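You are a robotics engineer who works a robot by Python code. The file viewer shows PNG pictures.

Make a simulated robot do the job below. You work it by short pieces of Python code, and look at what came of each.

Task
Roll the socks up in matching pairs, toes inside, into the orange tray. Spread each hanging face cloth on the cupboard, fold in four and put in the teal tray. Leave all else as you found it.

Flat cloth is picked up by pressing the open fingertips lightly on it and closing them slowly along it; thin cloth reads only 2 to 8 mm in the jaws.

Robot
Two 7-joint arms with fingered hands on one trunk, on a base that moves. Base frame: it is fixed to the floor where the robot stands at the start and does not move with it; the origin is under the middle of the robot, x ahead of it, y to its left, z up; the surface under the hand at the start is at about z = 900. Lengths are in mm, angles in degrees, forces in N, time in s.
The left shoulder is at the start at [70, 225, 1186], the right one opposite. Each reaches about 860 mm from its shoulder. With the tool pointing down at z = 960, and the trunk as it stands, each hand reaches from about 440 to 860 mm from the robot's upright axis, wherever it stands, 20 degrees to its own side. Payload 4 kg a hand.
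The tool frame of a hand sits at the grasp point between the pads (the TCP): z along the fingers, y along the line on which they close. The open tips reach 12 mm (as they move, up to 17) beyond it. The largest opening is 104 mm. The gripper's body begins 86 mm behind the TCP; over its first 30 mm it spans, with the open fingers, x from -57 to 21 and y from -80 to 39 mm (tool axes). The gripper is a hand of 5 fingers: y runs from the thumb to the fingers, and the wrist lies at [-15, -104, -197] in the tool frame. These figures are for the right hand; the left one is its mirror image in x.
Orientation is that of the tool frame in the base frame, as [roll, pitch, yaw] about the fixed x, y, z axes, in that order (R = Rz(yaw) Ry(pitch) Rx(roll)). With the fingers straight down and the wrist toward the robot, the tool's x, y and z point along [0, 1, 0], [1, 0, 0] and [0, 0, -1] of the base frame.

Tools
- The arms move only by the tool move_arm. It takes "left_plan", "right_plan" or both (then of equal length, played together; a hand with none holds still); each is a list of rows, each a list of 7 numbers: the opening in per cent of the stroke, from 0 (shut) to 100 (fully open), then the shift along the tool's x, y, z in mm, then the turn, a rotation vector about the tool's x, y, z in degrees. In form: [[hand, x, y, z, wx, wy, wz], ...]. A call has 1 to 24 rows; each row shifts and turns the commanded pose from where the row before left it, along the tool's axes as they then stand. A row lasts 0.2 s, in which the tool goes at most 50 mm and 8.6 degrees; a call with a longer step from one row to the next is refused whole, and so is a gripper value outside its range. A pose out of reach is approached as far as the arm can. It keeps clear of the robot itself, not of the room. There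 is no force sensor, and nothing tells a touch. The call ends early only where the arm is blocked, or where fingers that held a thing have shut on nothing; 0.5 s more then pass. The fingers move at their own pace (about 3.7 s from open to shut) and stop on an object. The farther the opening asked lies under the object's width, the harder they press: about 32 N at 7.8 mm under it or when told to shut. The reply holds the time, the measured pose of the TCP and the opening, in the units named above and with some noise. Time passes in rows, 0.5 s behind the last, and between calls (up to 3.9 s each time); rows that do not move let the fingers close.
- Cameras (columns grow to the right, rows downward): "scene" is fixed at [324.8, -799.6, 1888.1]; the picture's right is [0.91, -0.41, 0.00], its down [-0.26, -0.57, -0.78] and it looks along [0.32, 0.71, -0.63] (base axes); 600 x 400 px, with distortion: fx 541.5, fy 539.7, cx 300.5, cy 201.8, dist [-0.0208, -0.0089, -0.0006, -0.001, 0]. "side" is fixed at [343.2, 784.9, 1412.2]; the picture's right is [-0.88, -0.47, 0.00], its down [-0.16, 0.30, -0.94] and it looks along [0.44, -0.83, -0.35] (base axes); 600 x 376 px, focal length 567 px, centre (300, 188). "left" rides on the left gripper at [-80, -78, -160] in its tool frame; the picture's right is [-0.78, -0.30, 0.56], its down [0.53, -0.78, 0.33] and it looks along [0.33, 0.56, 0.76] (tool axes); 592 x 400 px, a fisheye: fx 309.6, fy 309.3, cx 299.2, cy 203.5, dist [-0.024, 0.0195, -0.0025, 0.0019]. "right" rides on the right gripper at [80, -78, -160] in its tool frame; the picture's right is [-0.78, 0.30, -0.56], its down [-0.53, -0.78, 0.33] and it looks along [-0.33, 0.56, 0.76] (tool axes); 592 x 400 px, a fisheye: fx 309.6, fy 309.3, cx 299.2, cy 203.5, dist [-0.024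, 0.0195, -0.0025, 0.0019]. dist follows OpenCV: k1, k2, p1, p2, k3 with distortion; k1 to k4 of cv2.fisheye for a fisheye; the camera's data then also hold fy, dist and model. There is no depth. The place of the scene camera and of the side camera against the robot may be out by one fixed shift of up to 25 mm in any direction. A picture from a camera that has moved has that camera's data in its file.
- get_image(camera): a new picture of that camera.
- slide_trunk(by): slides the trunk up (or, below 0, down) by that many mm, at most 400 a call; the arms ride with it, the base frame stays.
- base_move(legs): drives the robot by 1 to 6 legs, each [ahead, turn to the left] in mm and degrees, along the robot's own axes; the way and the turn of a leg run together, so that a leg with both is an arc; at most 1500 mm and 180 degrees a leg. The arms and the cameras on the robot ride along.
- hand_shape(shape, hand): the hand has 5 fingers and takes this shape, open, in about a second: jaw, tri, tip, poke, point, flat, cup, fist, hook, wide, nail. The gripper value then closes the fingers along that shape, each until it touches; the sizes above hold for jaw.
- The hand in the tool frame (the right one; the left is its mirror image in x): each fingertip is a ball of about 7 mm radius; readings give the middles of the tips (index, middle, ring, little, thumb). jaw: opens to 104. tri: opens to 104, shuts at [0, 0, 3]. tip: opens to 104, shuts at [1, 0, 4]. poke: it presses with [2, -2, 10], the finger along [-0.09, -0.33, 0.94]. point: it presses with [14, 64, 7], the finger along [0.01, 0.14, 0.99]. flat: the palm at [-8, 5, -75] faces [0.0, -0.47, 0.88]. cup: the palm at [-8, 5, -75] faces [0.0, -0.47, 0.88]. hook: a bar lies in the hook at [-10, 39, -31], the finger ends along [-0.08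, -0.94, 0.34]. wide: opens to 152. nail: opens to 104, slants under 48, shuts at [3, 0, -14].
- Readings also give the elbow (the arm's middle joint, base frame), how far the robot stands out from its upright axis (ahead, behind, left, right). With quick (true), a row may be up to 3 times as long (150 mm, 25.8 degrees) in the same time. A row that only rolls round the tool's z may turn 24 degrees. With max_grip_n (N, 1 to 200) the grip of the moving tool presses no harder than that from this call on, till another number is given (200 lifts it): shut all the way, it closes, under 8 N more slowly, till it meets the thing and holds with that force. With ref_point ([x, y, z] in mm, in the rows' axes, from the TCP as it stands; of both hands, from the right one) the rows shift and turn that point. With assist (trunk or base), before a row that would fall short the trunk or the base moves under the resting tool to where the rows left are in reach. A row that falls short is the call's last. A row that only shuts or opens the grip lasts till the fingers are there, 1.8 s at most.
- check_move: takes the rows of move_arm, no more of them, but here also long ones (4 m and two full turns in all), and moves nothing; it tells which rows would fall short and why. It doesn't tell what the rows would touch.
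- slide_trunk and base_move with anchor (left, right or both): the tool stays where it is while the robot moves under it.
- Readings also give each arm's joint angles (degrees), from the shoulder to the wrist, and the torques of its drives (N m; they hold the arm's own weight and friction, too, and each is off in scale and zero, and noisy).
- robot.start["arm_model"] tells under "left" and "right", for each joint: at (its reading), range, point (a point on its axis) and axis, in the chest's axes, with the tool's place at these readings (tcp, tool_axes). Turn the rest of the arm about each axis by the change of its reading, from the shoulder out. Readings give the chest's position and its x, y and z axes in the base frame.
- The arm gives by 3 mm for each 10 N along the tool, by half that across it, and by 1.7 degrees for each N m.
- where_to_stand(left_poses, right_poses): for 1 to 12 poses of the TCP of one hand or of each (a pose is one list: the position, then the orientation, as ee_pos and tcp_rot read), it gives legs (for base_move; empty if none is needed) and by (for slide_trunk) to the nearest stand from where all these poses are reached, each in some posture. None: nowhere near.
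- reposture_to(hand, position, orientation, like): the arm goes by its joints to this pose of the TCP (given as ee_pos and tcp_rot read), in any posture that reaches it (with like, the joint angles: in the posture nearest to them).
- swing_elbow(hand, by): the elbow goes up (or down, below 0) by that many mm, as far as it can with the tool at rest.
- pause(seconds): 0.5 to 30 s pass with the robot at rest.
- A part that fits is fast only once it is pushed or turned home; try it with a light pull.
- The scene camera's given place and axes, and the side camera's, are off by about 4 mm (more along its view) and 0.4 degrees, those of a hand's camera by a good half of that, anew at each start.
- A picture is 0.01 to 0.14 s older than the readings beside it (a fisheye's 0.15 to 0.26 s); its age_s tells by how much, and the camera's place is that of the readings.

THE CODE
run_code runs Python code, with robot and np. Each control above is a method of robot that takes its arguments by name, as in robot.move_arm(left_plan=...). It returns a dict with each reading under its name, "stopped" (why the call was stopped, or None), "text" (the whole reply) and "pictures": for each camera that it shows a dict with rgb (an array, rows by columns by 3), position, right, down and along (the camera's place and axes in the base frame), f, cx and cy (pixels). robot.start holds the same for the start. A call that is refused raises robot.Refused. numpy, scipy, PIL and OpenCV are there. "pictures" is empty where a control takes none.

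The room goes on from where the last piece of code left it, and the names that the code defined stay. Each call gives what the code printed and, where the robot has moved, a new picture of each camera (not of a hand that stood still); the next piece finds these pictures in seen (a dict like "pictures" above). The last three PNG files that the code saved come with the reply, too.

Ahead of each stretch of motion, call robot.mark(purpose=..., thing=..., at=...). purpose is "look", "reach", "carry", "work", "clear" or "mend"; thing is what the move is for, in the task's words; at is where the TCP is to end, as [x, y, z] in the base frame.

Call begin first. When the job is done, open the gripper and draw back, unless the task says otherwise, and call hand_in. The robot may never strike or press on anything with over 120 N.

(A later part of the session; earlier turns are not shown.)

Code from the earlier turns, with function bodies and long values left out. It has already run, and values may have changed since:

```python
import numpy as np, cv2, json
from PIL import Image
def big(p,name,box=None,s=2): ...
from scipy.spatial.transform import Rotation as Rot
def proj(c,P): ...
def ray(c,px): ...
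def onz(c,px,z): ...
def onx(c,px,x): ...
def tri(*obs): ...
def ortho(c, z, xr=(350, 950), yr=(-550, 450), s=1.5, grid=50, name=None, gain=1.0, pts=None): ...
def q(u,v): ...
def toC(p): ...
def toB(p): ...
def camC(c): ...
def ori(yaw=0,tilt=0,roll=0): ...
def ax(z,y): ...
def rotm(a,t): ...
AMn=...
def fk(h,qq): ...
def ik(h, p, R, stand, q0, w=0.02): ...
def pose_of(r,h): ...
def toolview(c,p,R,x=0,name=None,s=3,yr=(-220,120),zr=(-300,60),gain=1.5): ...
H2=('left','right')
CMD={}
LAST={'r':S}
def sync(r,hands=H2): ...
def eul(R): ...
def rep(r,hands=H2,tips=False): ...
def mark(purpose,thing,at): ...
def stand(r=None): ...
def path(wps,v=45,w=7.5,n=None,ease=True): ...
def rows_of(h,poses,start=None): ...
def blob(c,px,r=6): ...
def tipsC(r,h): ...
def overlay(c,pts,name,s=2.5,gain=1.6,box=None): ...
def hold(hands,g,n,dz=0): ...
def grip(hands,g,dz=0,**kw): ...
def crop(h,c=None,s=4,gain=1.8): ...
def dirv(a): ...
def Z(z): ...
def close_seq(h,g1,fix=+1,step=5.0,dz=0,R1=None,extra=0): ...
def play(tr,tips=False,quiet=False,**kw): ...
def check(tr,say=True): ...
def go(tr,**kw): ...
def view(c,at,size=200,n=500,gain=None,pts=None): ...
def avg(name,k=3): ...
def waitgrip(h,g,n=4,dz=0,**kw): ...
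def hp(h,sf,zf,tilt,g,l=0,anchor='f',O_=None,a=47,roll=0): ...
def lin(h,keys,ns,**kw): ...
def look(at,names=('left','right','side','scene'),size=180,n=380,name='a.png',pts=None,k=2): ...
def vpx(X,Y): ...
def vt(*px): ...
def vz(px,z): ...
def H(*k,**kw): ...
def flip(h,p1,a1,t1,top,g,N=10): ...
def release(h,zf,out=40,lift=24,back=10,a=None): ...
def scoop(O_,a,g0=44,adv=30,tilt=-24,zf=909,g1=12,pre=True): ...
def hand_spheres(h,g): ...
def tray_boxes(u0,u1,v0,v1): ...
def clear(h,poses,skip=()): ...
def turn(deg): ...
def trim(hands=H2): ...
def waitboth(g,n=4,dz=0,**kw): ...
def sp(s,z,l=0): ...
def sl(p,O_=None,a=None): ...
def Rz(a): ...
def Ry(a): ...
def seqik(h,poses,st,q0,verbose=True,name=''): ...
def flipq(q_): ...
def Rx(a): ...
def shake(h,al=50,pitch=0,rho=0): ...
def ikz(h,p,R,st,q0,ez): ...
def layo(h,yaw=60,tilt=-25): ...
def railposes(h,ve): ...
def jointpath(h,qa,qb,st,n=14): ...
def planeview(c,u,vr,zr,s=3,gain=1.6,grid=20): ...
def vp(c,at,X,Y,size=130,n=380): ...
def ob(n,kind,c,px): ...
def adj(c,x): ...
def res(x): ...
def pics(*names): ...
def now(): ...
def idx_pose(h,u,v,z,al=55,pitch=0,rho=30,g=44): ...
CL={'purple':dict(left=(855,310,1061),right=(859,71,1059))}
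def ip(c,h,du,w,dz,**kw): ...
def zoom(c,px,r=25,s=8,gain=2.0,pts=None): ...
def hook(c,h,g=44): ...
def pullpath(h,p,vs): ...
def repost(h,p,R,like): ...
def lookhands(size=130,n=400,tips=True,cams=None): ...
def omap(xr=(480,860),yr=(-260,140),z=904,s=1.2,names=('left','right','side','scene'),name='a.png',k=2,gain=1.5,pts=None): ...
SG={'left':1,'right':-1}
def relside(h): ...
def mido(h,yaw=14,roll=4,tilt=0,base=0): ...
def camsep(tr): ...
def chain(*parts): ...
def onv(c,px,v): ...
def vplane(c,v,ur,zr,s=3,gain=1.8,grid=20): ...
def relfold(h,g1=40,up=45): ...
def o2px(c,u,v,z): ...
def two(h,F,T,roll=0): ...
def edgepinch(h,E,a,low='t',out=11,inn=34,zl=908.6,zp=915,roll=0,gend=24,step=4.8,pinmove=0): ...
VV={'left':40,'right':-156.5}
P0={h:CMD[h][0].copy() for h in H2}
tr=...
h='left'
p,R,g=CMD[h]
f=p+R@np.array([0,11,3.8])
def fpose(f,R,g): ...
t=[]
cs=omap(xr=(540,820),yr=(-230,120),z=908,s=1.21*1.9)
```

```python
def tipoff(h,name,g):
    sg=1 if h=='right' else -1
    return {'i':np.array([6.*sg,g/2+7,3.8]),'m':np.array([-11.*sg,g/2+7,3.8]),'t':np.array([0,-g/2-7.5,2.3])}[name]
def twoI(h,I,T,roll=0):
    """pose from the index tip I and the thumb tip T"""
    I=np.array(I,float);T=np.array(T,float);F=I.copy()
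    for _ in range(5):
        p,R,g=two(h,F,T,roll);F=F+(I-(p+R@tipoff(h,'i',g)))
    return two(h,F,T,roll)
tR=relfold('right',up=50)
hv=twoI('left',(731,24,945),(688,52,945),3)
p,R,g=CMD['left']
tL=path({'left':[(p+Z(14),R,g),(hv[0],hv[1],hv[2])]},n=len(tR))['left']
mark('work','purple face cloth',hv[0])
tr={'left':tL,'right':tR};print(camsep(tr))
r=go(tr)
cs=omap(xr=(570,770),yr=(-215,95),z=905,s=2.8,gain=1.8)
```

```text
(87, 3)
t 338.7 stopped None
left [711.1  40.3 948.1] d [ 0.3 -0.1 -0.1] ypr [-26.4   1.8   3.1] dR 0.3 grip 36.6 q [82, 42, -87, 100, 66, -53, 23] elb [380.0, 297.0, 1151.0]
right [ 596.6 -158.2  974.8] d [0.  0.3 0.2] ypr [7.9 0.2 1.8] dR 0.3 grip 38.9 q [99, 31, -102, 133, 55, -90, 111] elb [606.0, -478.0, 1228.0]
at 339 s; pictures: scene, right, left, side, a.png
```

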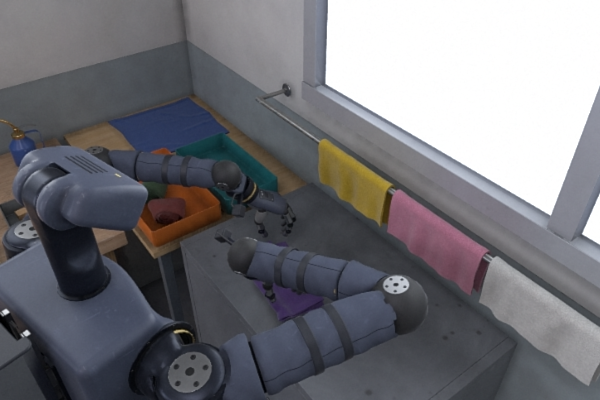

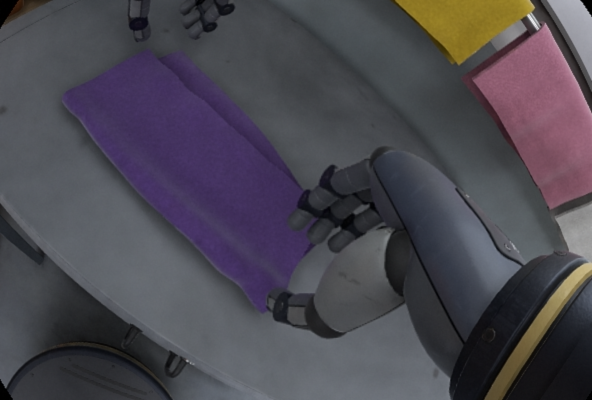

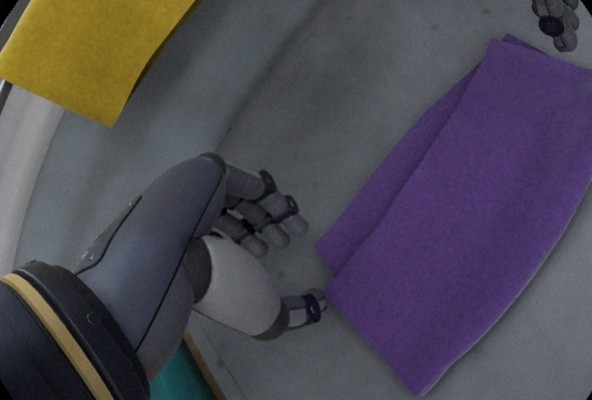

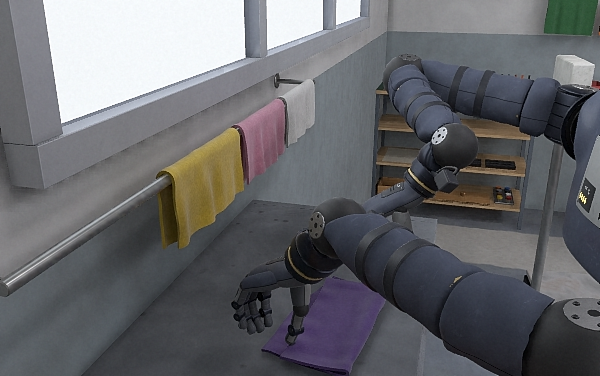

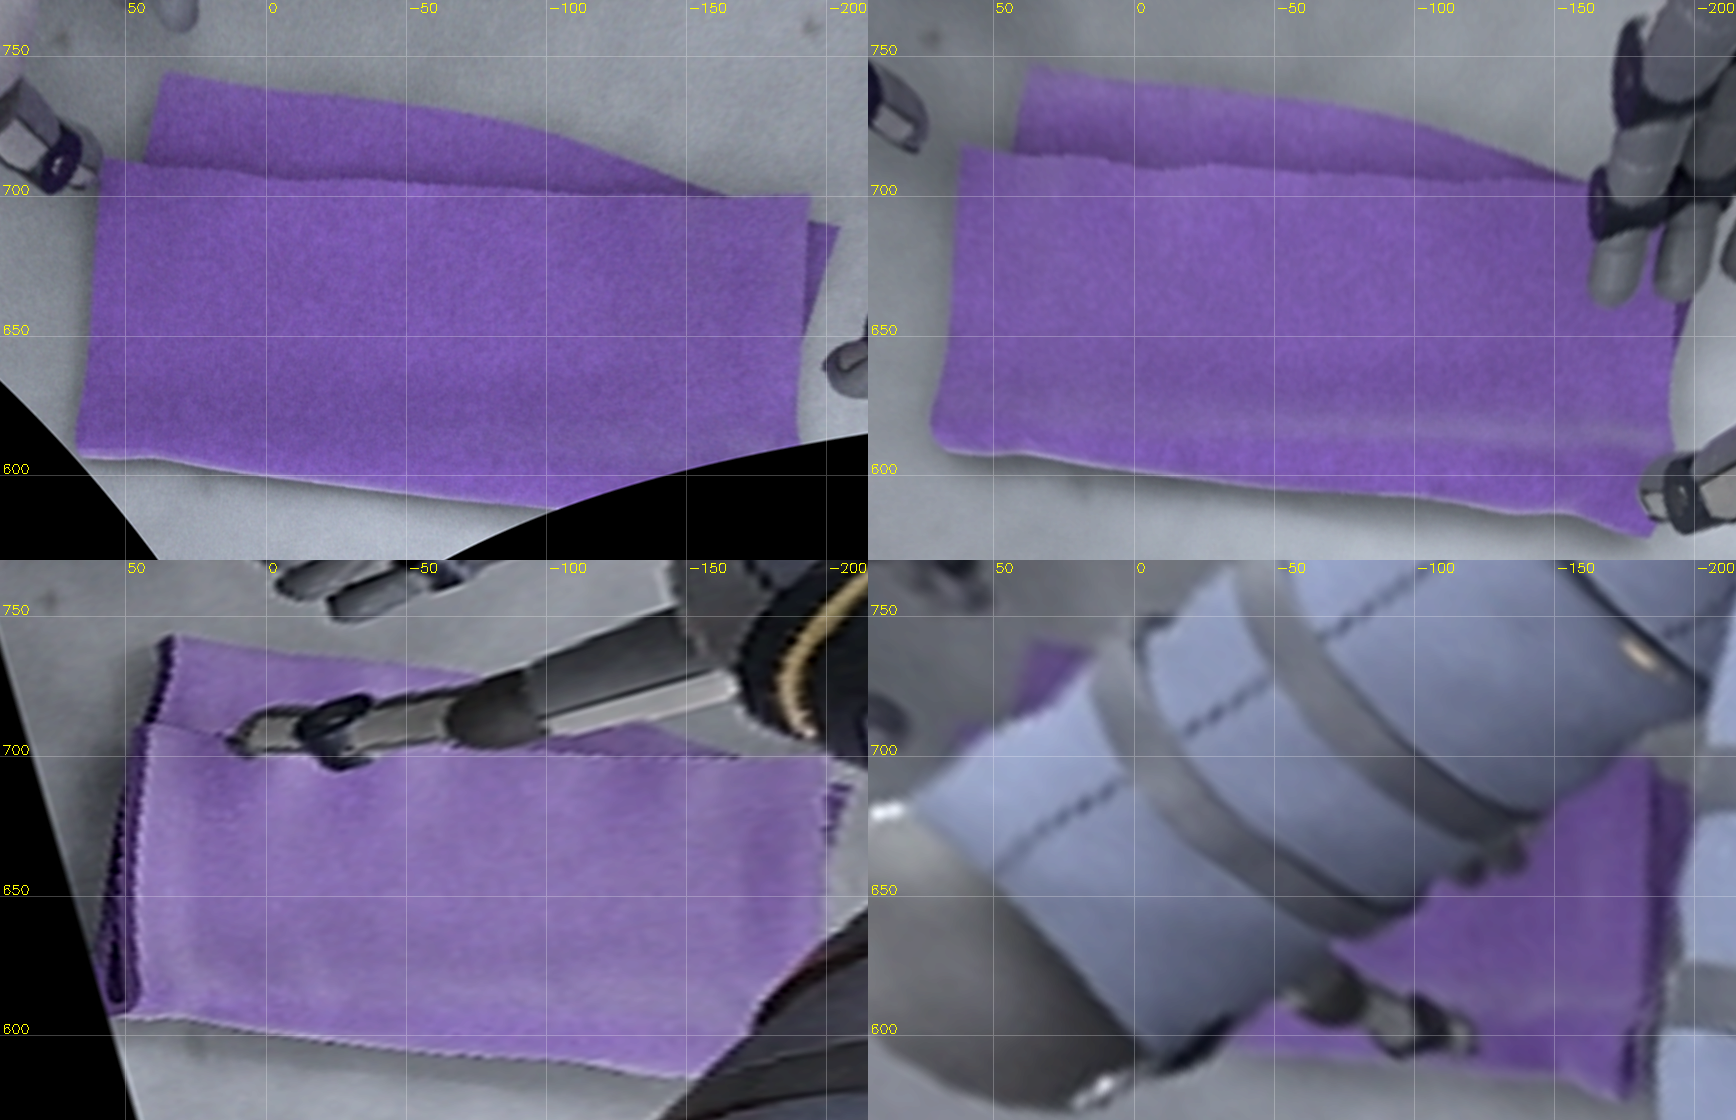

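```python
I=np.array([737,25,910.3]);T0=np.array([701,51,910.8]);T1=np.array([721,33,914.])
a0=twoI('left',I,T0,4)
t1=path({'left':[(a0[0]+Z(12),a0[1],a0[2]),a0]},v=[14,6])['left']
t2=[twoI('left',I,T0+(T1-T0)*x+Z(0),4) for x in np.linspace(0,1,7)[1:]]
print([(a[0].round(1).tolist(),eul(a[1]).round().tolist(),round(a[2])) for a in [a0]+t2])
r=go({'left':t1+t2+[t2[-1]]},tips=True);print(tipsC(r,'left').round(1))
cs=omap(xr=(570,770),yr=(-215,95),z=905,s=2.8,gain=1.8)
```

```text
[([720.4, 40.3, 913.8], [-28.0, 2.0, 4.0], 29), ([722.0, 38.9, 914.1], [-27.0, 1.0, 4.0], 25), ([723.7, 37.4, 914.3], [-25.0, 1.0, 4.0], 20), ([725.3, 35.9, 914.6], [-22.0, -0.0, 4.0], 16), ([726.9, 34.5, 914.9], [-19.0, -2.0, 4.0], 12), ([728.4, 33.0, 915.1], [-14.0, -3.0, 4.0], 7), ([729.9, 31.6, 915.4], [-7.0, -6.0, 4.0], 3)]
t 341.6 stopped None
left [730.3  31.5 915.9] d [ 0.4 -0.1  0.5] ypr [-6.8 -6.2  4.1] dR 0.3 grip 4.4 q [82, 31, -89, 92, 58, -66, 45] elb [424.0, 255.0, 1145.0]
   tips [[-5.2, 8.8, 4.1], [10.5, 10.6, 3.5], [26.9, 8.6, 0.9], [41.9, 11.1, -12.1], [0.4, -9.9, 3.2]] tq [16.63, -0.11, 6.54, -0.02, -0.39, 0.07, -0.18]
[[738.   25.7 910.5]
 [741.8  41.  912. ]
 [742.1  57.2 916. ]
 [747.7  70.7 929.7]
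 [720.3  33.4 913.8]]
at 342 s; pictures: scene, left, side, a.png
```

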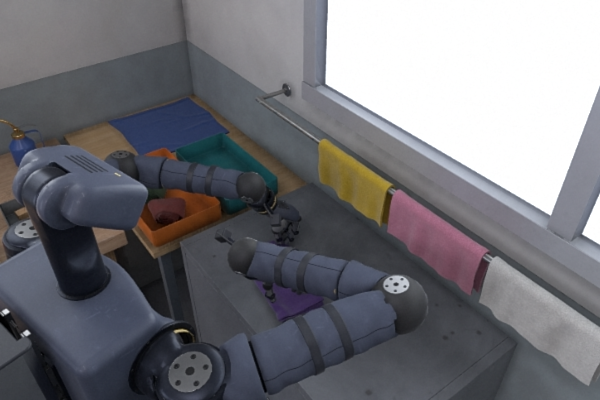

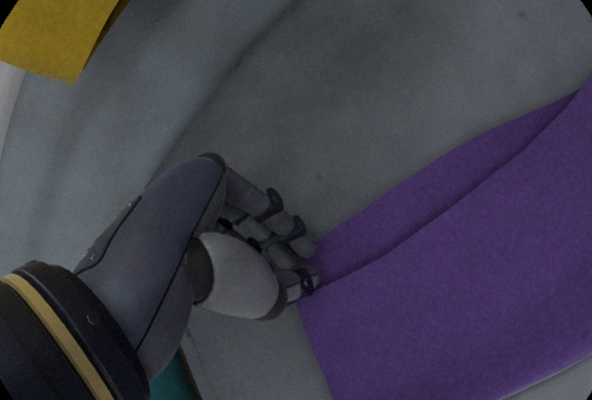

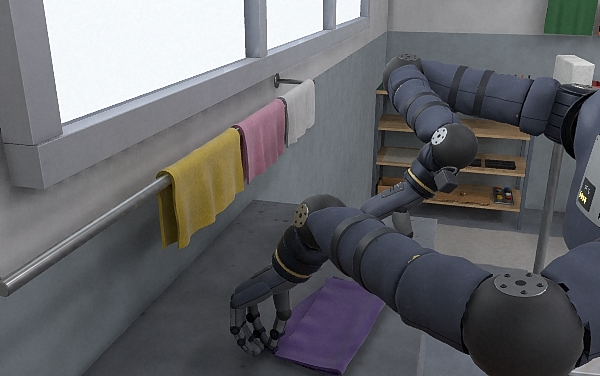

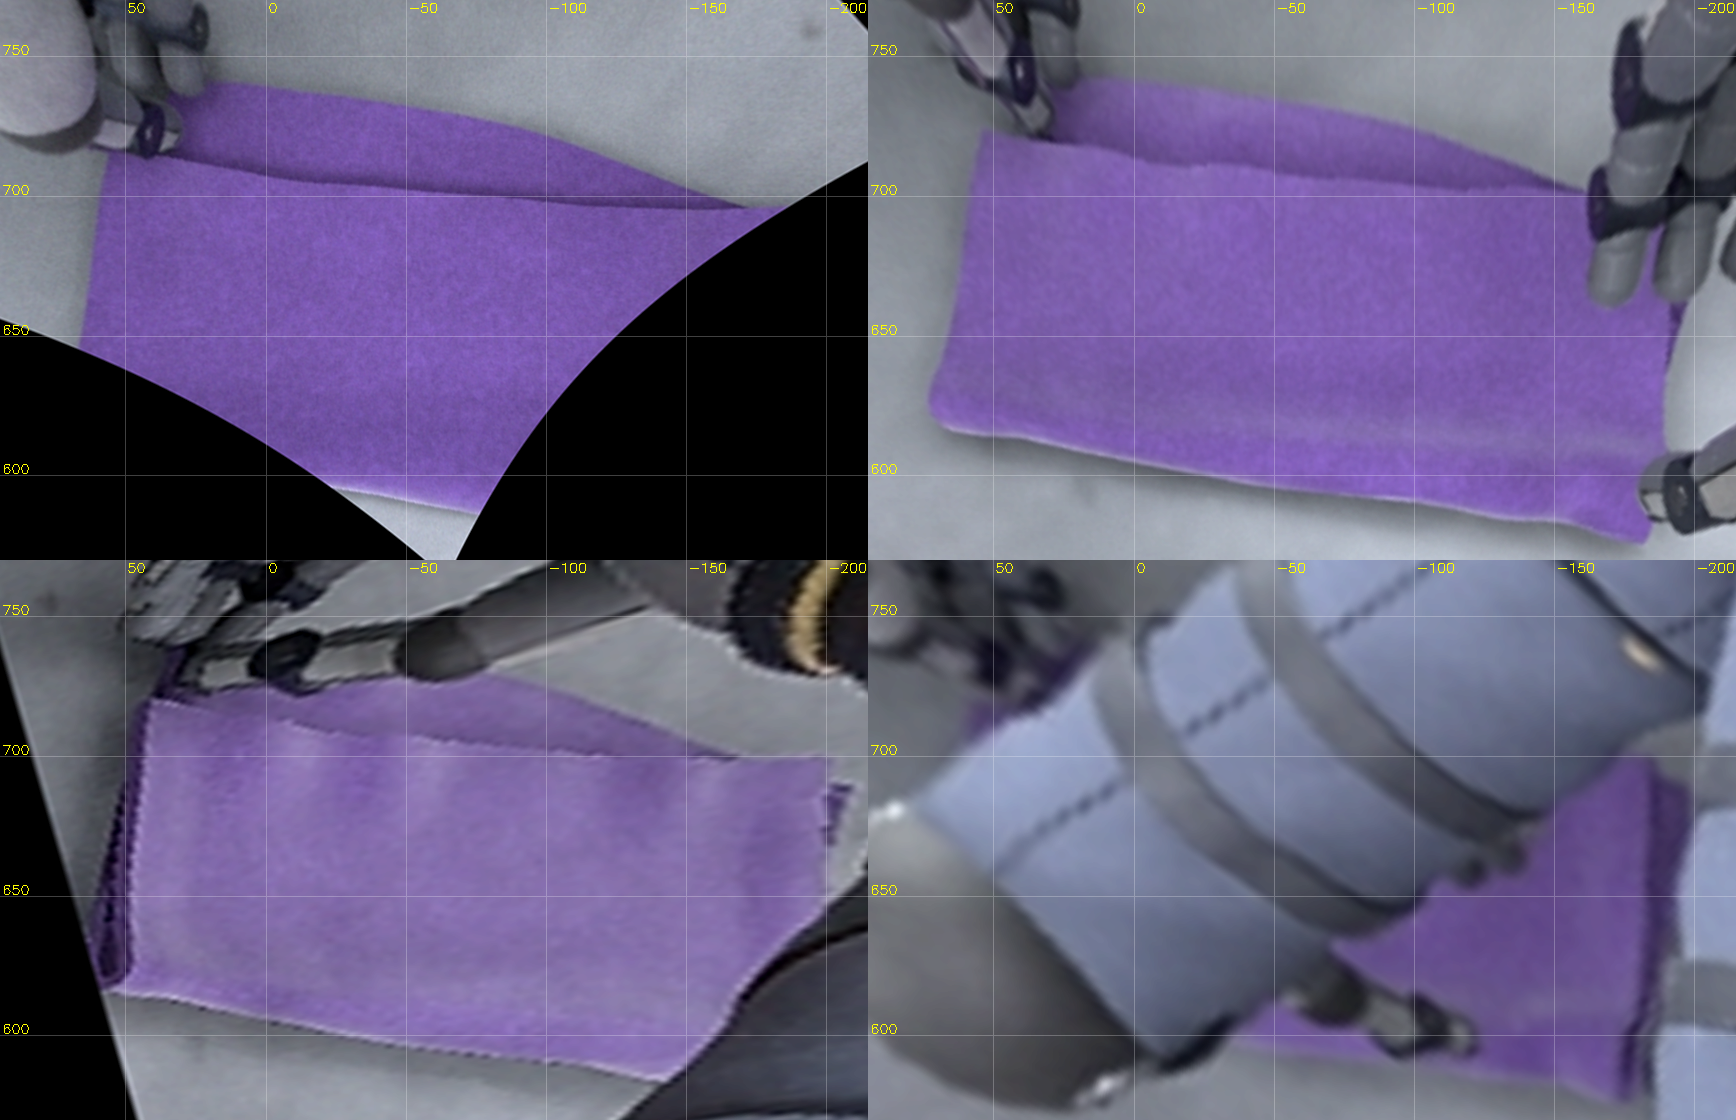

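```python
c=avg('side',6)
Image.fromarray(np.hstack([view(c,(680,45,915),170,900),view(avg('left',4),(690,10,908),170,900)])).save('a.png')
```

```text
at 342 s; pictures: a.png
```

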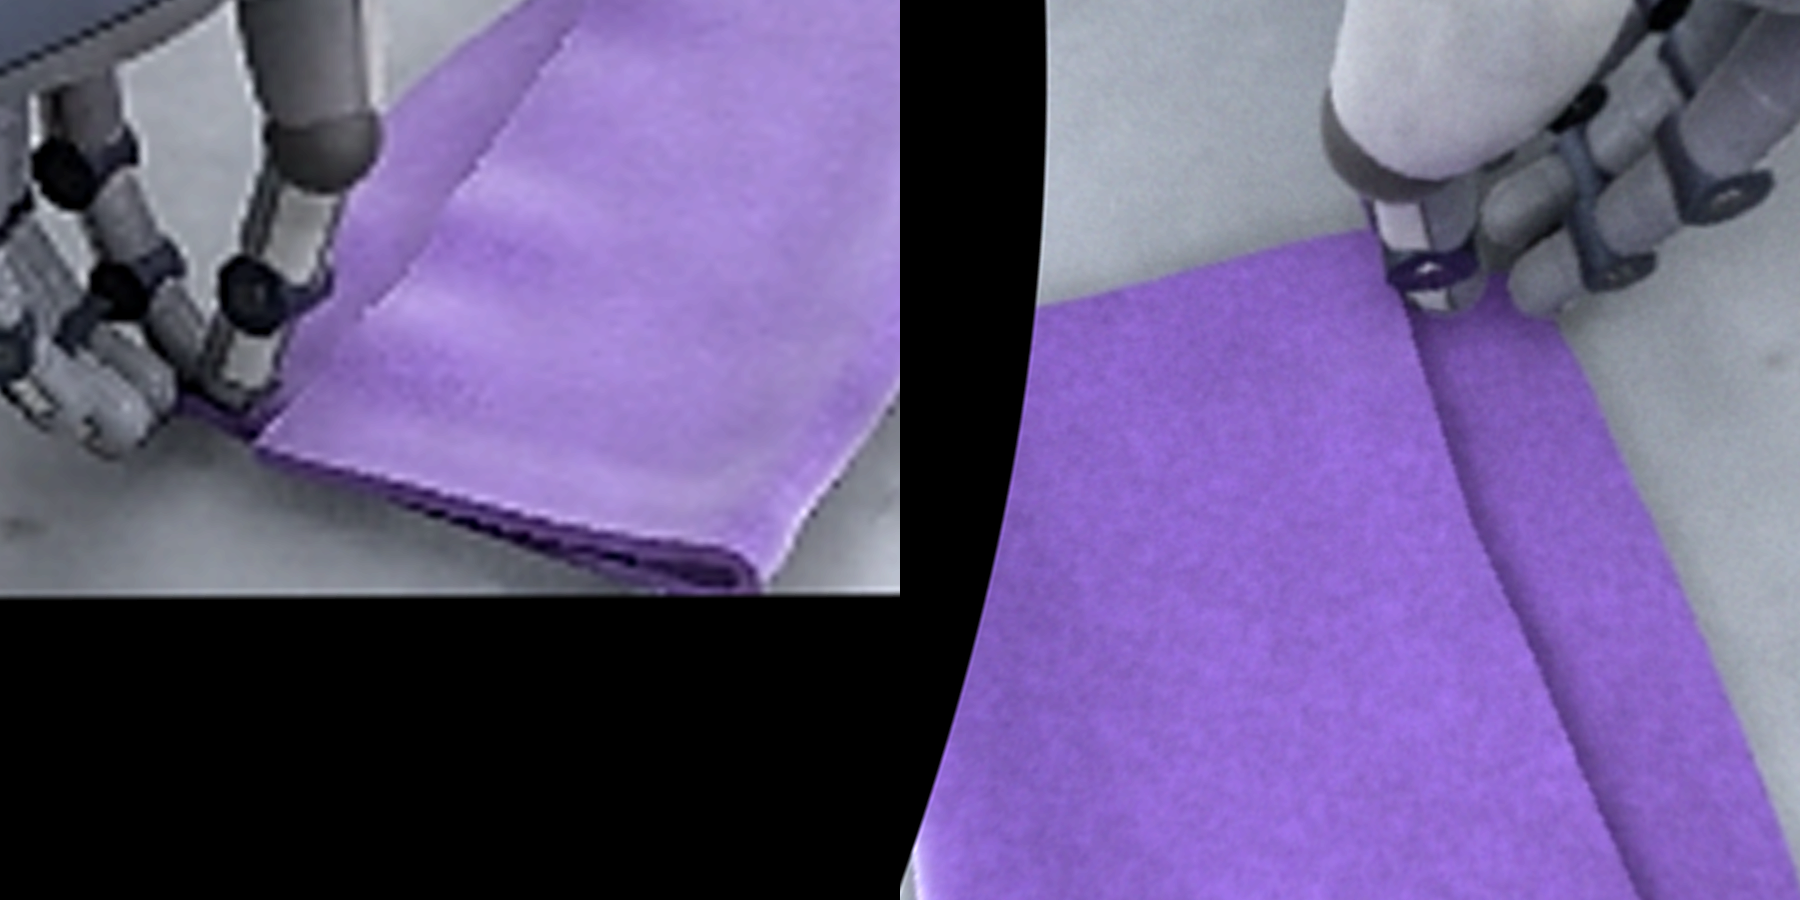

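```python
I=np.array([738,23,910.3])
Ts=[(717,36,917),(712,40,920),(707,43,921),(702,47,920),(697,50,917),(695,51,912.5),(695,51,909.8),(699,49,909.8),(703,47,909.8),(707,45,910),(711,42,910.5),(714,40,911),(716,38,911.5),(716,38,911.5)]
t=[twoI('left',I,T,4) for T in Ts]
prev=CMD['left']
print([round(np.degrees(Rot.from_matrix(a[1].T@b[1]).magnitude()),1) for a,b in zip([prev]+t[:-1],t)],[round(a[2]) for a in t])
t=[(a[0],a[1],a[2]) for a in t]
def subdiv(h,t):
    out=[];prev=CMD[h]
    for a in t:
        n=int(np.ceil(max(np.linalg.norm(a[0]-prev[0])/49,np.degrees(Rot.from_matrix(prev[1].T@a[1]).magnitude())/8.4,1e-3)))
        rv=Rot.from_matrix(prev[1].T@a[1]).as_rotvec()
        for i in range(1,n+1): out.append((prev[0]+(a[0]-prev[0])*i/n,prev[1]@Rot.from_rotvec(rv*i/n).as_matrix(),prev[2]+(a[2]-prev[2])*i/n))
        prev=a
    return out
mark('mend','purple face cloth',t[-1][0])
r=go({'left':subdiv('left',t)},tips=True);print(tipsC(r,'left').round(1))
cs=omap(xr=(570,770),yr=(-215,95),z=905,s=2.8,gain=1.8)
```

```text
[np.float64(11.9), np.float64(5.3), np.float64(1.6), np.float64(3.9), np.float64(4.7), np.float64(5.3), np.float64(3.0), np.float64(0.3), np.float64(0.3), np.float64(0.1), np.float64(1.7), np.float64(1.3), np.float64(2.4), np.float64(0.0)] [10, 17, 23, 29, 35, 36, 36, 32, 27, 23, 18, 14, 11, 11]
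t 345.3 stopped None
left [728.   32.3 914.6] d [-0.1 -0.6  0.4] ypr [-21.4   1.8   4.2] dR 0.3 grip 15.9 q [77, 37, -86, 97, 57, -55, 30] elb [394.0, 280.0, 1125.0]
   tips [[-6.3, 13.1, 2.9], [11.2, 13.6, 2.9], [26.7, 11.8, 0.1], [41.7, 14.1, -11.7], [-0.7, -6.8, -0.2]] tq [15.36, -0.03, 6.99, -0.01, -0.39, 0.57, -0.18]
[[738.1  21.9 911.7]
 [744.9  37.9 913. ]
 [748.7  52.8 916.8]
 [755.6  65.3 929.8]
 [721.4  34.2 914.5]]
at 345 s; pictures: scene, left, side, a.png
```

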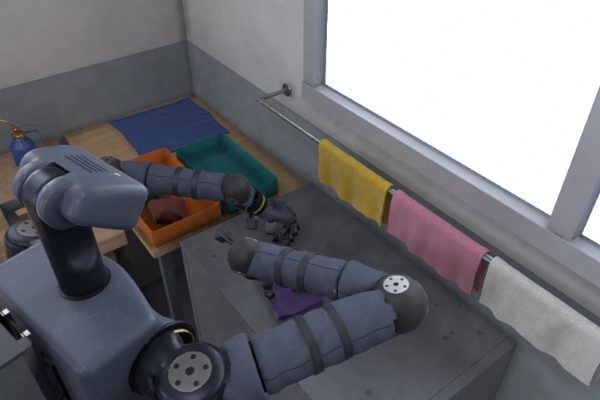

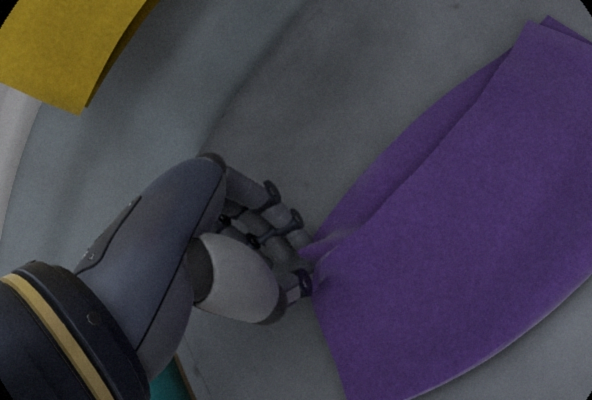

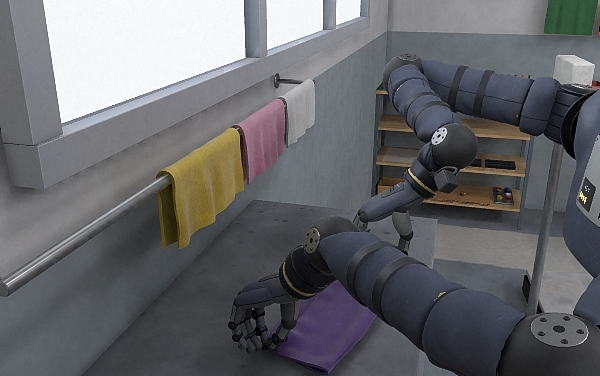

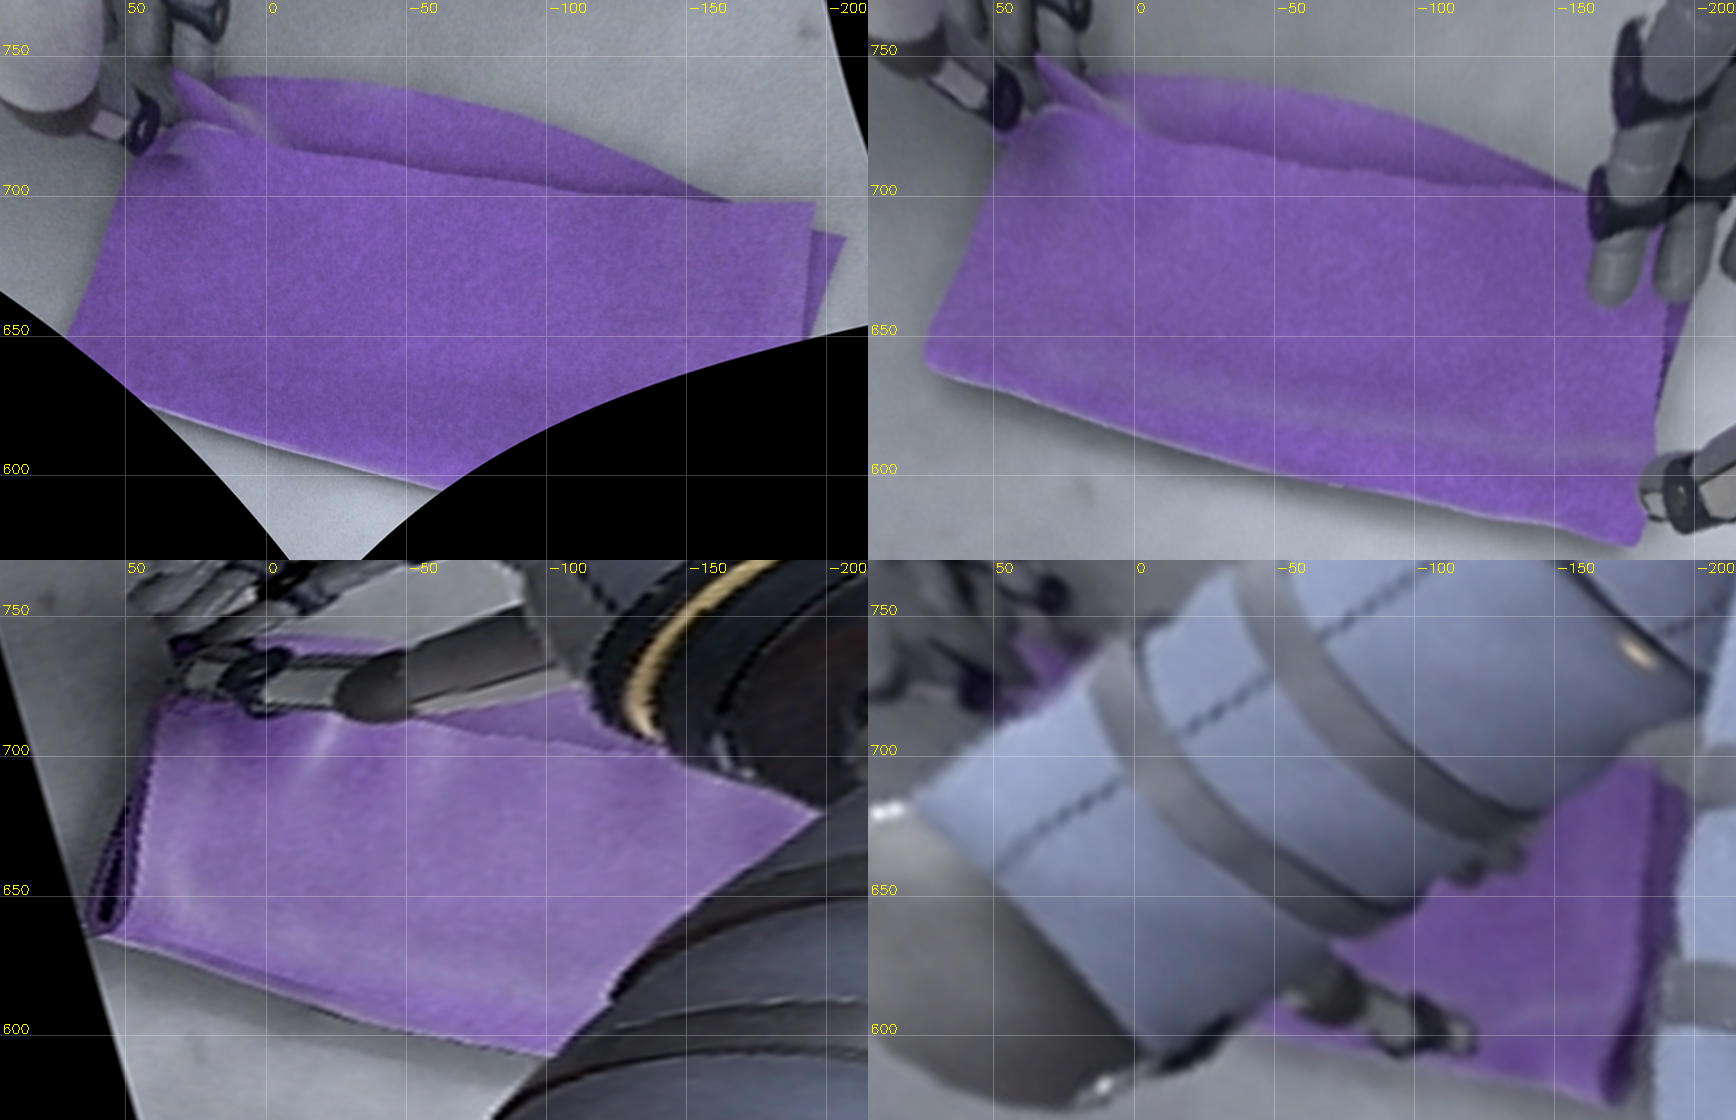

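```python
r=LAST['r'];print({k:v for k,v in r.items() if 'stand' in k or 'out' in k})
st=stand();qL=np.array(r['left_joint angles'])
def lim(q,h='left'):
    rg=AMn[h]['rg'];return np.minimum(q-rg[:,0],rg[:,1]-q).min()
for hd in (14,0,-15):
    s_=(st[0],st[1],hd,st[3]);print('heading',hd)
    opts={
     'pinch-99':[((656,-70,960),ori(-99)),((656,-70,915),ori(-99)),((656,-70,1060),ori(-99))],
     'pinch+81':[((656,-70,1000),ori(30)),((656,-70,960),ori(81)),((656,-70,915),ori(81)),((656,-70,1060),ori(81))],
     'u ii far':[((700,300,1060),ori(0)),((705,480,1010),ori(10)),((815,490,910),ori(10,-10))],
     'v+ far':[((700,300,1060),ori(40)),((780,400,1010),ori(80)),((790,505,910),ori(80,-10))],
     'v- far':[((700,300,1060),ori(40)),((790,555,1010),ori(80,10)),((780,450,910),ori(80,20))],
     'v+ near':[((700,200,1060),ori(40)),((775,262,1010),ori(80)),((785,367,910),ori(80,-15))],
     'v- near':[((700,300,1060),ori(40)),((790,410,1010),ori(80,0)),((780,305,910),ori(80,15))],
     'v- near -90':[((700,300,1060),ori(-40)),((780,410,1010),ori(-80,-15)),((790,305,910),ori(-80,-25))],
     'v- far -90':[((700,300,1060),ori(-40)),((770,555,1010),ori(-75,-25)),((790,450,910),ori(-75,-30))],
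    }
    for k,seq in opts.items():
        o_=seqik('left',seq,s_,qL,verbose=False)
        print('  %-12s'%k,[('e%.0f'%a[1],int(a[0][3]),int(lim(a[0]))) for a in o_],o_[-1][0].round().astype(int))
```

```text
{"left joints allow a turn about the tool's z of": [130.0, -180.0], 'stands out': [660.0, 270.0, 480.0, 450.0]}
heading 14
  pinch-99     [('e0', 81, 39), ('e0', 80, 43), ('e0', 80, 32)] [ 88  23 -74  81 116 -83 -54]
  pinch+81     [('e0', 108, 5), ('e0', 86, 1), ('e0', 85, 6), ('e0', 85, 1)] [ 108    2 -100   85   89 -114  145]
  u ii far     [('e0', 83, 48), ('e0', 43, 41), ('e152', 10, 8)] [ 79  38 -78  10  85 -51 -14]
  v+ far       [('e0', 89, 30), ('e0', 31, 29), ('e120', 9, 7)] [ 82  22 -81  10  60 -58  58]
  v- far       [('e0', 89, 30), ('e69', 3, 1), ('e0', 32, 3)] [ 90  -1 138  33 161 -39  88]
  v+ near      [('e0', 97, 21), ('e0', 58, 15), ('e11', 4, 2)] [ 84  13 -74   5  56 -72  59]
  v- near      [('e0', 89, 30), ('e0', 15, 13), ('e0', 55, 24)] [ 77  25 -86  56  30 -90 101]
  v- near -90  [('e0', 61, 37), ('e94', 5, 3), ('e93', 4, 2)] [ 85  16 -84   5  96 -82 -99]
  v- far -90   [('e0', 61, 37), ('e261', 5, 3), ('e108', 3, 1)] [  85   14  -83    4   92  -74 -126]
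heading 0
  pinch-99     [('e0', 97, 44), ('e0', 95, 48), ('e0', 96, 35)] [ 87  45 -73  96 116 -80 -48]
  pinch+81     [('e0', 120, 1), ('e0', 100, 1), ('e0', 99, 6), ('e1', 99, 1)] [ 112   20 -105  100   95 -114  155]
  u ii far     [('e0', 93, 48), ('e0', 58, 55), ('e110', 10, 8)] [ 81  43 -74  10  95 -55 -37]
  v+ far       [('e0', 100, 29), ('e0', 57, 24), ('e73', 9, 7)] [ 81  41 -76  10  60 -62  52]
  v- far       [('e0', 100, 29), ('e10', 4, 2), ('e413', 3, 1)] [  65   39  146    3  163 -110   60]
  v+ near      [('e0', 110, 19), ('e0', 77, 10), ('e0', 45, 32)] [ 77  50 -75  46  59 -82  76]
  v- near      [('e0', 100, 29), ('e0', 51, 26), ('e0', 74, 19)] [ 74  50 -84  75  32 -96 106]
  v- near -90  [('e0', 74, 39), ('e102', 5, 3), ('e0', 12, 10)] [  84   33  -84   12   98  -88 -102]
  v- far -90   [('e0', 74, 39), ('e201', 5, 3), ('e64', 4, 2)] [  86   33  -79    4   88  -79 -123]
heading -15
  pinch-99     [('e0', 110, 33), ('e0', 109, 34), ('e0', 109, 34)] [ 84  70 -71 109 119 -77 -45]
  pinch+81     [('e0', 133, 1), ('e0', 115, 1), ('e0', 113, 2), ('e2', 113, 1)] [ 119   40 -112  114   99 -114  163]
  u ii far     [('e0', 99, 38), ('e0', 62, 44), ('e34', 3, 1)] [ 76  59 -93   4 125 -61 -45]
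  v+ far       [('e0', 108, 33), ('e0', 70, 25), ('e5', 9, 7)] [ 77  62 -75   9  66 -64  47]
  v- far       [('e0', 108, 33), ('e0', 33, 31), ('e0', 70, 39)] [ 66  80 -85  71  33 -76 103]
  v+ near      [('e0', 119, 22), ('e0', 90, 10), ('e0', 61, 35)] [ 72  78 -78  61  68 -79  81]
  v- near      [('e0', 108, 33), ('e0', 65, 26), ('e0', 88, 20)] [ 70  76 -85  88  37 -94 113]
  v- near -90  [('e0', 81, 39), ('e78', 10, 8), ('e0', 46, 28)] [ 74  68 -74  46  97 -86 -89]
  v- far -90   [('e0', 81, 39), ('e156', 10, 8), ('e87', 10, 8)] [  81   57  -48   11   61  -85 -116]
at 345 s; pictures: none, as the robot has not moved
```

```python
CL['yellow']={'left':(853,43,1055),'right':(856,-196,1060)}
CL['pink']={'left':(854,-222,1063),'right':(859,-457,1059)}
CL['white']={'left':(861,-482,1059),'right':(860,-720,1063)}
def cyc(c,h,vc):
    hk=hook(c,h);p,R,g=hk[-1];pc=p+R[:,1]*(g/2-1);v=pc[1];vs=vc+SG[h]*95
    seq=[ip(c,h,-28,-14,32)[:2]]+[(a[0],a[1]) for a in hk]+[(pc,R),((815,v,1095),shake(h,48,22,30)),((770,v,1125),shake(h,50,42,30)),((700,v,1165),shake(h,52,50,30)),((632,v,1185),shake(h,52,50,30)),((680,(v+vs)/2,1180),shake(h,52,56,30)),((790,vs,1135),shake(h,55,64,30)),((690,vs,1020),shake(h,55,80,30)),((585,vs,918),shake(h,55,88,30)),((690,vs,960),mido(h,8,2)),((690,vs,914),mido(h,8,2)),((775,vs,1035),mido(h,8,2)),((625,vs,922),mido(h,8,2,12))]
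    return seq
for hd in (-8,-15):
  s_=(st[0],st[1],hd,st[3])
  for c in ('yellow','pink','white'):
    for h in H2:
        o_=seqik(h,cyc(c,h,-150),s_,np.array([70,50,-65,70,110,-15,25.]) if h=='left' else np.array([74,-6,-89,70,-17,-93,152.]),verbose=False)
        print(hd,c,h,' '.join('%d/%d'%(a[1],lim(a[0])) for a in o_))
  for k,seq in {'far':[((700,300,1060),ori(40)),((785,562,1010),ori(82,10)),((782,455,910),ori(85,15))],'near':[((700,300,1060),ori(40)),((785,425,1010),ori(85,0)),((782,320,910),ori(85,10))]}.items():
        o_=seqik('left',seq,s_,qL,verbose=False);print(k,[('e%.0f'%a[1],int(a[0][3]),int(lim(a[0])),a[2].round().tolist()) for a in o_])
```

```text
-8 yellow left 0/8 0/7 0/4 0/1 1/1 199/1 292/1 78/1 157/1 138/1 44/1 156/1 196/1 96/1 99/1 92/1 167/1
-8 yellow right 0/20 0/21 0/24 0/27 0/28 0/32 0/20 0/6 0/1 0/6 0/16 0/11 0/17 0/37 0/38 0/38 0/19
-8 pink left 0/1 0/2 0/1 3/1 6/1 0/1 0/1 137/1 237/1 213/1 44/1 156/1 196/1 96/1 99/1 92/1 167/1
-8 pink right 0/12 0/16 0/21 0/27 0/30 0/38 0/39 0/29 0/21 0/16 0/20 0/15 0/19 0/37 0/38 0/38 0/19
-8 white left 0/2 0/1 23/1 26/1 9/1 85/1 214/1 276/1 285/1 214/1 44/1 156/1 196/1 96/1 99/1 92/1 167/1
-8 white right 0/3 0/16 0/22 0/24 0/27 107/1 461/1 452/1 258/1 286/1 331/1 364/1 391/1 128/1 131/1 105/1 179/1
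far [('e0', 105, 31, [322.0, 341.0, 1192.0]), ('e0', 20, 18, [493.0, 256.0, 1179.0]), ('e0', 58, 35, [450.0, 285.0, 1135.0])]
near [('e0', 105, 31, [322.0, 341.0, 1192.0]), ('e0', 56, 24, [454.0, 287.0, 1176.0]), ('e0', 76, 19, [463.0, 276.0, 1138.0])]
-15 yellow left 0/11 0/8 0/6 0/2 0/1 207/1 485/1 144/1 138/1 107/1 18/1 116/1 179/1 107/1 109/1 106/1 187/1
-15 yellow right 0/20 0/21 0/23 0/23 0/24 0/23 0/19 0/9 0/2 0/7 0/18 0/11 0/16 0/35 0/35 0/28 0/24
-15 pink left 0/1 0/1 0/1 4/1 8/1 0/1 0/1 136/1 238/1 195/1 18/1 116/1 179/1 107/1 109/1 106/1 187/1
-15 pink right 0/13 0/17 0/23 0/28 0/31 0/45 0/46 0/33 0/24 0/18 0/22 0/15 0/19 0/35 0/35 0/28 0/24
-15 white left 0/2 0/9 0/11 0/11 0/12 0/3 121/1 201/1 231/1 214/1 18/1 116/1 179/1 107/1 109/1 106/1 187/1
-15 white right 0/4 0/16 0/21 0/23 0/26 0/1 403/1 424/1 395/1 352/1 319/1 296/1 245/1 0/3 0/14 0/24 0/24
far [('e0', 108, 33, [318.0, 331.0, 1199.0]), ('e0', 30, 28, [484.0, 270.0, 1179.0]), ('e0', 63, 37, [455.0, 287.0, 1155.0])]
near [('e0', 108, 33, [318.0, 331.0, 1199.0]), ('e0', 61, 25, [453.0, 290.0, 1181.0]), ('e0', 82, 21, [467.0, 279.0, 1155.0])]
at 345 s; pictures: none, as the robot has not moved
```

```python
def dense(seq,dp=25,da=8):
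    out=[seq[0]];idx=[0]
    for a,b in zip(seq[:-1],seq[1:]):
        pa,pb=np.array(a[0],float),np.array(b[0],float);rv=Rot.from_matrix(a[1].T@b[1]).as_rotvec()
        n=int(np.ceil(max(np.linalg.norm(pb-pa)/dp,np.degrees(np.linalg.norm(rv))/da,1)))
        for i in range(1,n+1): out.append((pa+(pb-pa)*i/n,a[1]@Rot.from_rotvec(rv*i/n).as_matrix()))
        idx.append(len(out)-1)
    return out,idx
def study(h,seq,s_,q0,show=False):
    d,idx=dense(seq);o_=seqik(h,d,s_,q0,verbose=False)
    if show:
        for i in idx: print('   ',np.round(d[i][0]),'e%.0f'%o_[i][1],o_[i][0].round().astype(int))
    return ' '.join('%d/%d'%(o_[i][1],lim(o_[i][0])) for i in idx)
QL0=np.array([70,50,-65,70,110,-15,25.]);QR0=np.array([74,-6,-89,70,-17,-93,152.])
for hd in (14,0,-15):
  s_=(st[0],st[1],hd,st[3])
  print(hd,study('left',cyc('yellow','left',-120)[:10],s_,QL0,True))
```

```text
[ 805.   41. 1071.] e0 [  89   40 -109  105  159   57   -6]
    [ 844.   37. 1071.] e0 [  85   35 -103   96  160   51   -9]
    [ 841.   21. 1072.] e0 [  86   36 -103   96  163   46  -11]
    [ 835.    5. 1073.] e7 [  92   35 -109   97  163   43   -7]
    [ 850.   17. 1080.] e6 [  94   34 -111   93  163   39   -4]
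    [ 815.   17. 1095.] e188 [ 106   37 -112  108  163   46  -30]
    [ 770.   17. 1125.] e49 [  55  -22   11   99  163  106 -141]
    [ 700.   17. 1165.] e97 [  61  -22   11  108  154  114 -146]
    [ 632.   17. 1185.] e188 [  67  -22    9  121  141  114 -158]
    [ 680.   -4. 1180.] e165 [  67  -22   10  107  144  114 -150]
14 0/4 0/4 0/1 7/1 6/1 188/1 49/1 97/1 188/1 164/1
    [ 805.   41. 1071.] e0 [  88   61 -110  117  157   61   -8]
    [ 844.   37. 1071.] e0 [  86   57 -105  109  158   57   -9]
    [ 841.   21. 1072.] e0 [  86   57 -105  109  161   52  -11]
    [ 835.    5. 1073.] e4 [  91   57 -108  110  163   47  -11]
    [ 850.   17. 1080.] e5 [  94   57 -111  107  163   44   -9]
    [ 815.   17. 1095.] e200 [ 101   61 -103  123  163   56  -37]
    [ 770.   17. 1125.] e6 [  57  -22   26  112  156  111 -153]
    [ 700.   17. 1165.] e102 [  68  -22   27  119  135  114 -166]
    [ 632.   17. 1185.] e181 [  75  -22   25  132  119  114 -171]
    [ 680.   -4. 1180.] e154 [  73  -22   25  118  122  114 -170]
0 0/6 0/5 0/2 3/1 4/1 200/1 5/1 101/1 180/1 154/1
    [ 805.   41. 1071.] e0 [  84   87 -108  127  153   62   -8]
    [ 844.   37. 1071.] e0 [  84   82 -106  119  155   59   -7]
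    [ 841.   21. 1072.] e0 [  85   82 -105  120  158   54  -10]
    [ 835.    5. 1073.] e0 [  86   83 -105  121  161   48  -13]
    [ 850.   17. 1080.] e0 [  88   83 -104  118  163   44  -13]
    [ 815.   17. 1095.] e207 [ 110   87 -111  134  163   60  -42]
    [ 770.   17. 1125.] e480 [ 144   95 -115  143  163  113  -48]
    [ 700.   17. 1165.] e81 [  77  -18   42  129  123  114 -171]
    [ 632.   17. 1185.] e139 [  88  -22   44  139  104  114 -171]
    [ 680.   -4. 1180.] e99 [  83  -22   42  127  108  114 -171]
-15 0/11 0/8 0/6 0/2 0/1 207/1 480/1 81/1 138/1 98/1
at 345 s; pictures: none, as the robot has not moved
```

```python
QL1=np.array([60,40,-70,100,5,-55,145.])
for hd in (14,0,-15):
  s_=(st[0],st[1],hd,st[3])
  for c in ('yellow','pink','white'):
    print(hd,c,'L',study('left',cyc(c,'left',-120),s_,QL1,c=='yellow' and hd==-15))
    print(hd,c,'R',study('right',cyc(c,'right',-120),s_,QR0,c=='white' and hd==-15))
```

```text
14 yellow L 0/26 0/26 0/29 0/32 0/33 0/44 0/41 0/21 0/15 0/15 0/19 0/17 0/25 0/36 0/38 0/42 0/17
14 yellow R 0/20 0/21 0/23 0/25 0/26 0/25 0/11 0/1 0/1 0/5 0/12 0/15 0/19 0/20 0/21 0/29 0/5
14 pink L 0/24 0/20 0/21 0/21 0/22 0/20 0/17 0/11 0/4 0/10 0/19 0/17 0/25 0/36 0/38 0/42 0/17
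14 pink R 0/1 0/4 0/7 0/11 0/12 0/21 0/22 0/17 0/8 0/5 0/12 0/15 0/19 0/20 0/21 0/29 0/5
14 white L 279/1 324/1 324/1 323/1 315/1 301/1 305/1 280/1 249/1 0/11 0/18 0/17 0/25 0/36 0/38 0/42 0/17
14 white R 0/3 0/2 0/6 0/14 0/13 0/5 0/4 47/1 87/1 150/1 183/1 155/1 0/1 8/1 21/1 0/1 62/1
0 yellow L 0/20 0/23 0/26 0/30 0/31 0/31 0/32 0/19 0/14 0/13 0/17 0/17 0/22 0/24 0/25 0/39 0/6
0 yellow R 0/20 0/21 0/24 0/26 0/27 0/32 0/17 0/6 0/1 0/6 0/14 0/16 0/23 0/32 0/34 0/33 0/15
0 pink L 0/28 0/25 0/26 0/28 0/28 0/31 0/16 0/5 0/1 0/8 0/17 0/17 0/22 0/24 0/25 0/39 0/6
0 pink R 0/10 0/15 0/20 0/25 0/28 0/31 0/32 0/21 0/15 0/11 0/15 0/16 0/23 0/32 0/34 0/33 0/15
0 white L 101/1 152/1 150/1 148/1 131/1 119/1 139/1 130/1 112/1 0/3 0/16 0/17 0/22 0/24 0/25 0/39 0/6
0 white R 0/3 0/24 0/28 0/28 0/28 250/1 234/1 242/1 201/1 379/1 353/1 397/1 399/1 149/1 154/1 122/1 211/1
    [ 805.   41. 1071.] e0 [ 42  86 -64 127 -27 -60 169]
    [ 844.   37. 1071.] e0 [ 40  81 -58 119 -25 -56 165]
    [ 841.   21. 1072.] e0 [ 39  81 -55 120 -21 -51 162]
    [ 835.    5. 1073.] e0 [ 38  81 -52 121 -16 -46 158]
    [ 850.   17. 1080.] e0 [ 37  81 -49 118 -14 -42 157]
    [ 815.   17. 1095.] e0 [ 48  85 -45 124  32 -55 127]
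    [ 770.   17. 1125.] e0 [ 59  80 -37 123  61 -81 112]
    [ 700.   17. 1165.] e0 [ 68  80 -32 128  75 -99 114]
    [ 632.   17. 1185.] e0 [  74   86  -29  137   86 -103  120]
    [ 680.   -4. 1180.] e0 [  82   74  -41  126   81 -109  118]
    [ 790.  -25. 1135.] e0 [  88   62  -61  103   72 -102  110]
    [ 690.  -25. 1020.] e0 [ 82  71 -72 118  83 -97 120]
    [585. -25. 918.] e0 [ 70  78 -79 133  78 -87 130]
    [690. -25. 960.] e0 [ 69  79 -74 131  52 -70  66]
    [690. -25. 914.] e0 [ 63  77 -77 130  43 -65  70]
    [ 775.  -25. 1035.] e0 [ 76  69 -65 113  63 -78  51]
    [625. -25. 922.] e42 [ 42  86 -69 143  16 -66  87]
-15 yellow L 0/2 0/7 0/10 0/13 0/15 0/20 0/21 0/15 0/7 0/6 0/12 0/17 0/10 0/12 0/14 0/30 41/1
-15 yellow R 0/20 0/22 0/23 0/23 0/24 0/23 0/19 0/11 0/4 0/9 0/16 0/16 0/24 0/31 0/30 0/22 0/27
-15 pink L 0/22 0/25 0/26 0/27 0/28 0/23 0/9 0/1 1/1 0/7 0/17 0/19 0/10 0/12 0/14 0/30 41/1
-15 pink R 0/13 0/20 0/25 0/30 0/32 0/45 0/44 0/23 0/17 0/13 0/16 0/16 0/24 0/31 0/30 0/22 0/27
-15 white L 0/14 0/12 0/12 0/12 0/14 0/12 0/8 0/4 1/1 0/1 0/16 0/18 0/10 0/12 0/14 0/30 41/1
    [ 812. -718. 1079.] e0 [ 57  54 -56  74 -38  -1 168]
    [ 851. -714. 1079.] e0 [ 61  47 -57  65 -19   1 148]
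    [ 848. -698. 1080.] e0 [ 67  49 -68  65 -10   4 145]
    [ 842. -682. 1081.] e0 [ 74  51 -78  66  -4   7 144]
    [ 857. -694. 1088.] e0 [ 78  48 -82  59   1  11 142]
    [ 815. -694. 1095.] e0 [ 120   44 -146   70   18   10  163]
    [ 770. -694. 1125.] e407 [ 162   39 -146  100   11   16  171]
    [ 700. -694. 1165.] e424 [ 169   40 -146  111   -4   19  171]
    [ 632. -694. 1185.] e398 [ 169   48 -146  117  -23   19  171]
    [ 680. -455. 1180.] e349 [ 169    3 -146  120   38   29  171]
    [ 790. -215. 1135.] e316 [ 169  -22 -146   87   53   31  171]
    [ 690. -215. 1020.] e298 [ 169  -22 -146   99   54   35  171]
    [ 585. -215.  918.] e254 [ 166  -22 -146  113   63   28  171]
    [ 690. -215.  960.] e0 [ 133  -18 -143   97   81  -20  102]
    [ 690. -215.  914.] e0 [ 107   -1 -122   96   61  -47   93]
    [ 775. -215. 1035.] e0 [ 91   1 -83  74  61 -72  54]
    [ 625. -215.  922.] e0 [ 78  13 -97 117  26 -80  89]
-15 white R 0/4 0/24 0/26 0/27 0/29 0/1 406/1 424/1 398/1 348/1 315/1 298/1 254/1 0/3 0/22 0/23 0/27
at 345 s; pictures: none, as the robot has not moved
```

```python
Ts=[((741,21,910.8),(716,38,912)),((746,18,910.8),(716,38,912.5)),((750,16,911),(715,39,914)),((752,15,917),(714,40,921)),((750,14,932),(708,42,936))]
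t1=subdiv('left',[twoI('left',I,T,4) for I,T in Ts])
tr=chain(lambda:{'left':t1},lambda:path({'left':[((690,-10,975),ori(-60),60),((660,-66,975),ori(-99),60)]},w=8))
tR=path({'right':[((600,-290,1020),ori(-5,0,8),40)]},n=len(tr['left']))
tr['right']=tR['right'];print(camsep(tr))
mark('reach','purple face cloth',(660,-66,975))
r=go(tr)
r=robot.base_move(legs=[[0,-22.]],anchor='left');sync(r,('right',));rep(r);st=stand();print(np.round(st,1))
cs=omap(xr=(550,790),yr=(-225,95),z=907,s=2.6,gain=1.8)
```

```text
(154, 0)
16 rows: right hand would fall short: row 12, 13, 14, 16 (row 12: joint 4 at its end (1 is at the shoulder); short by 9.0 mm and 1.0 degrees; the last pose is in reach with the trunk moved by -100.0 mm; with assist the robot looks for a place from which the rows are in reach)
Traceback (most recent call last):
  File "code120", line 8, in <module>
    r=go(tr)
  File "code25", line 22, in go
    assert check(tr,False),'not in reach'
           ~~~~~^^^^^^^^^^
AssertionError: not in reach
at 345 s; pictures: scene, side
```

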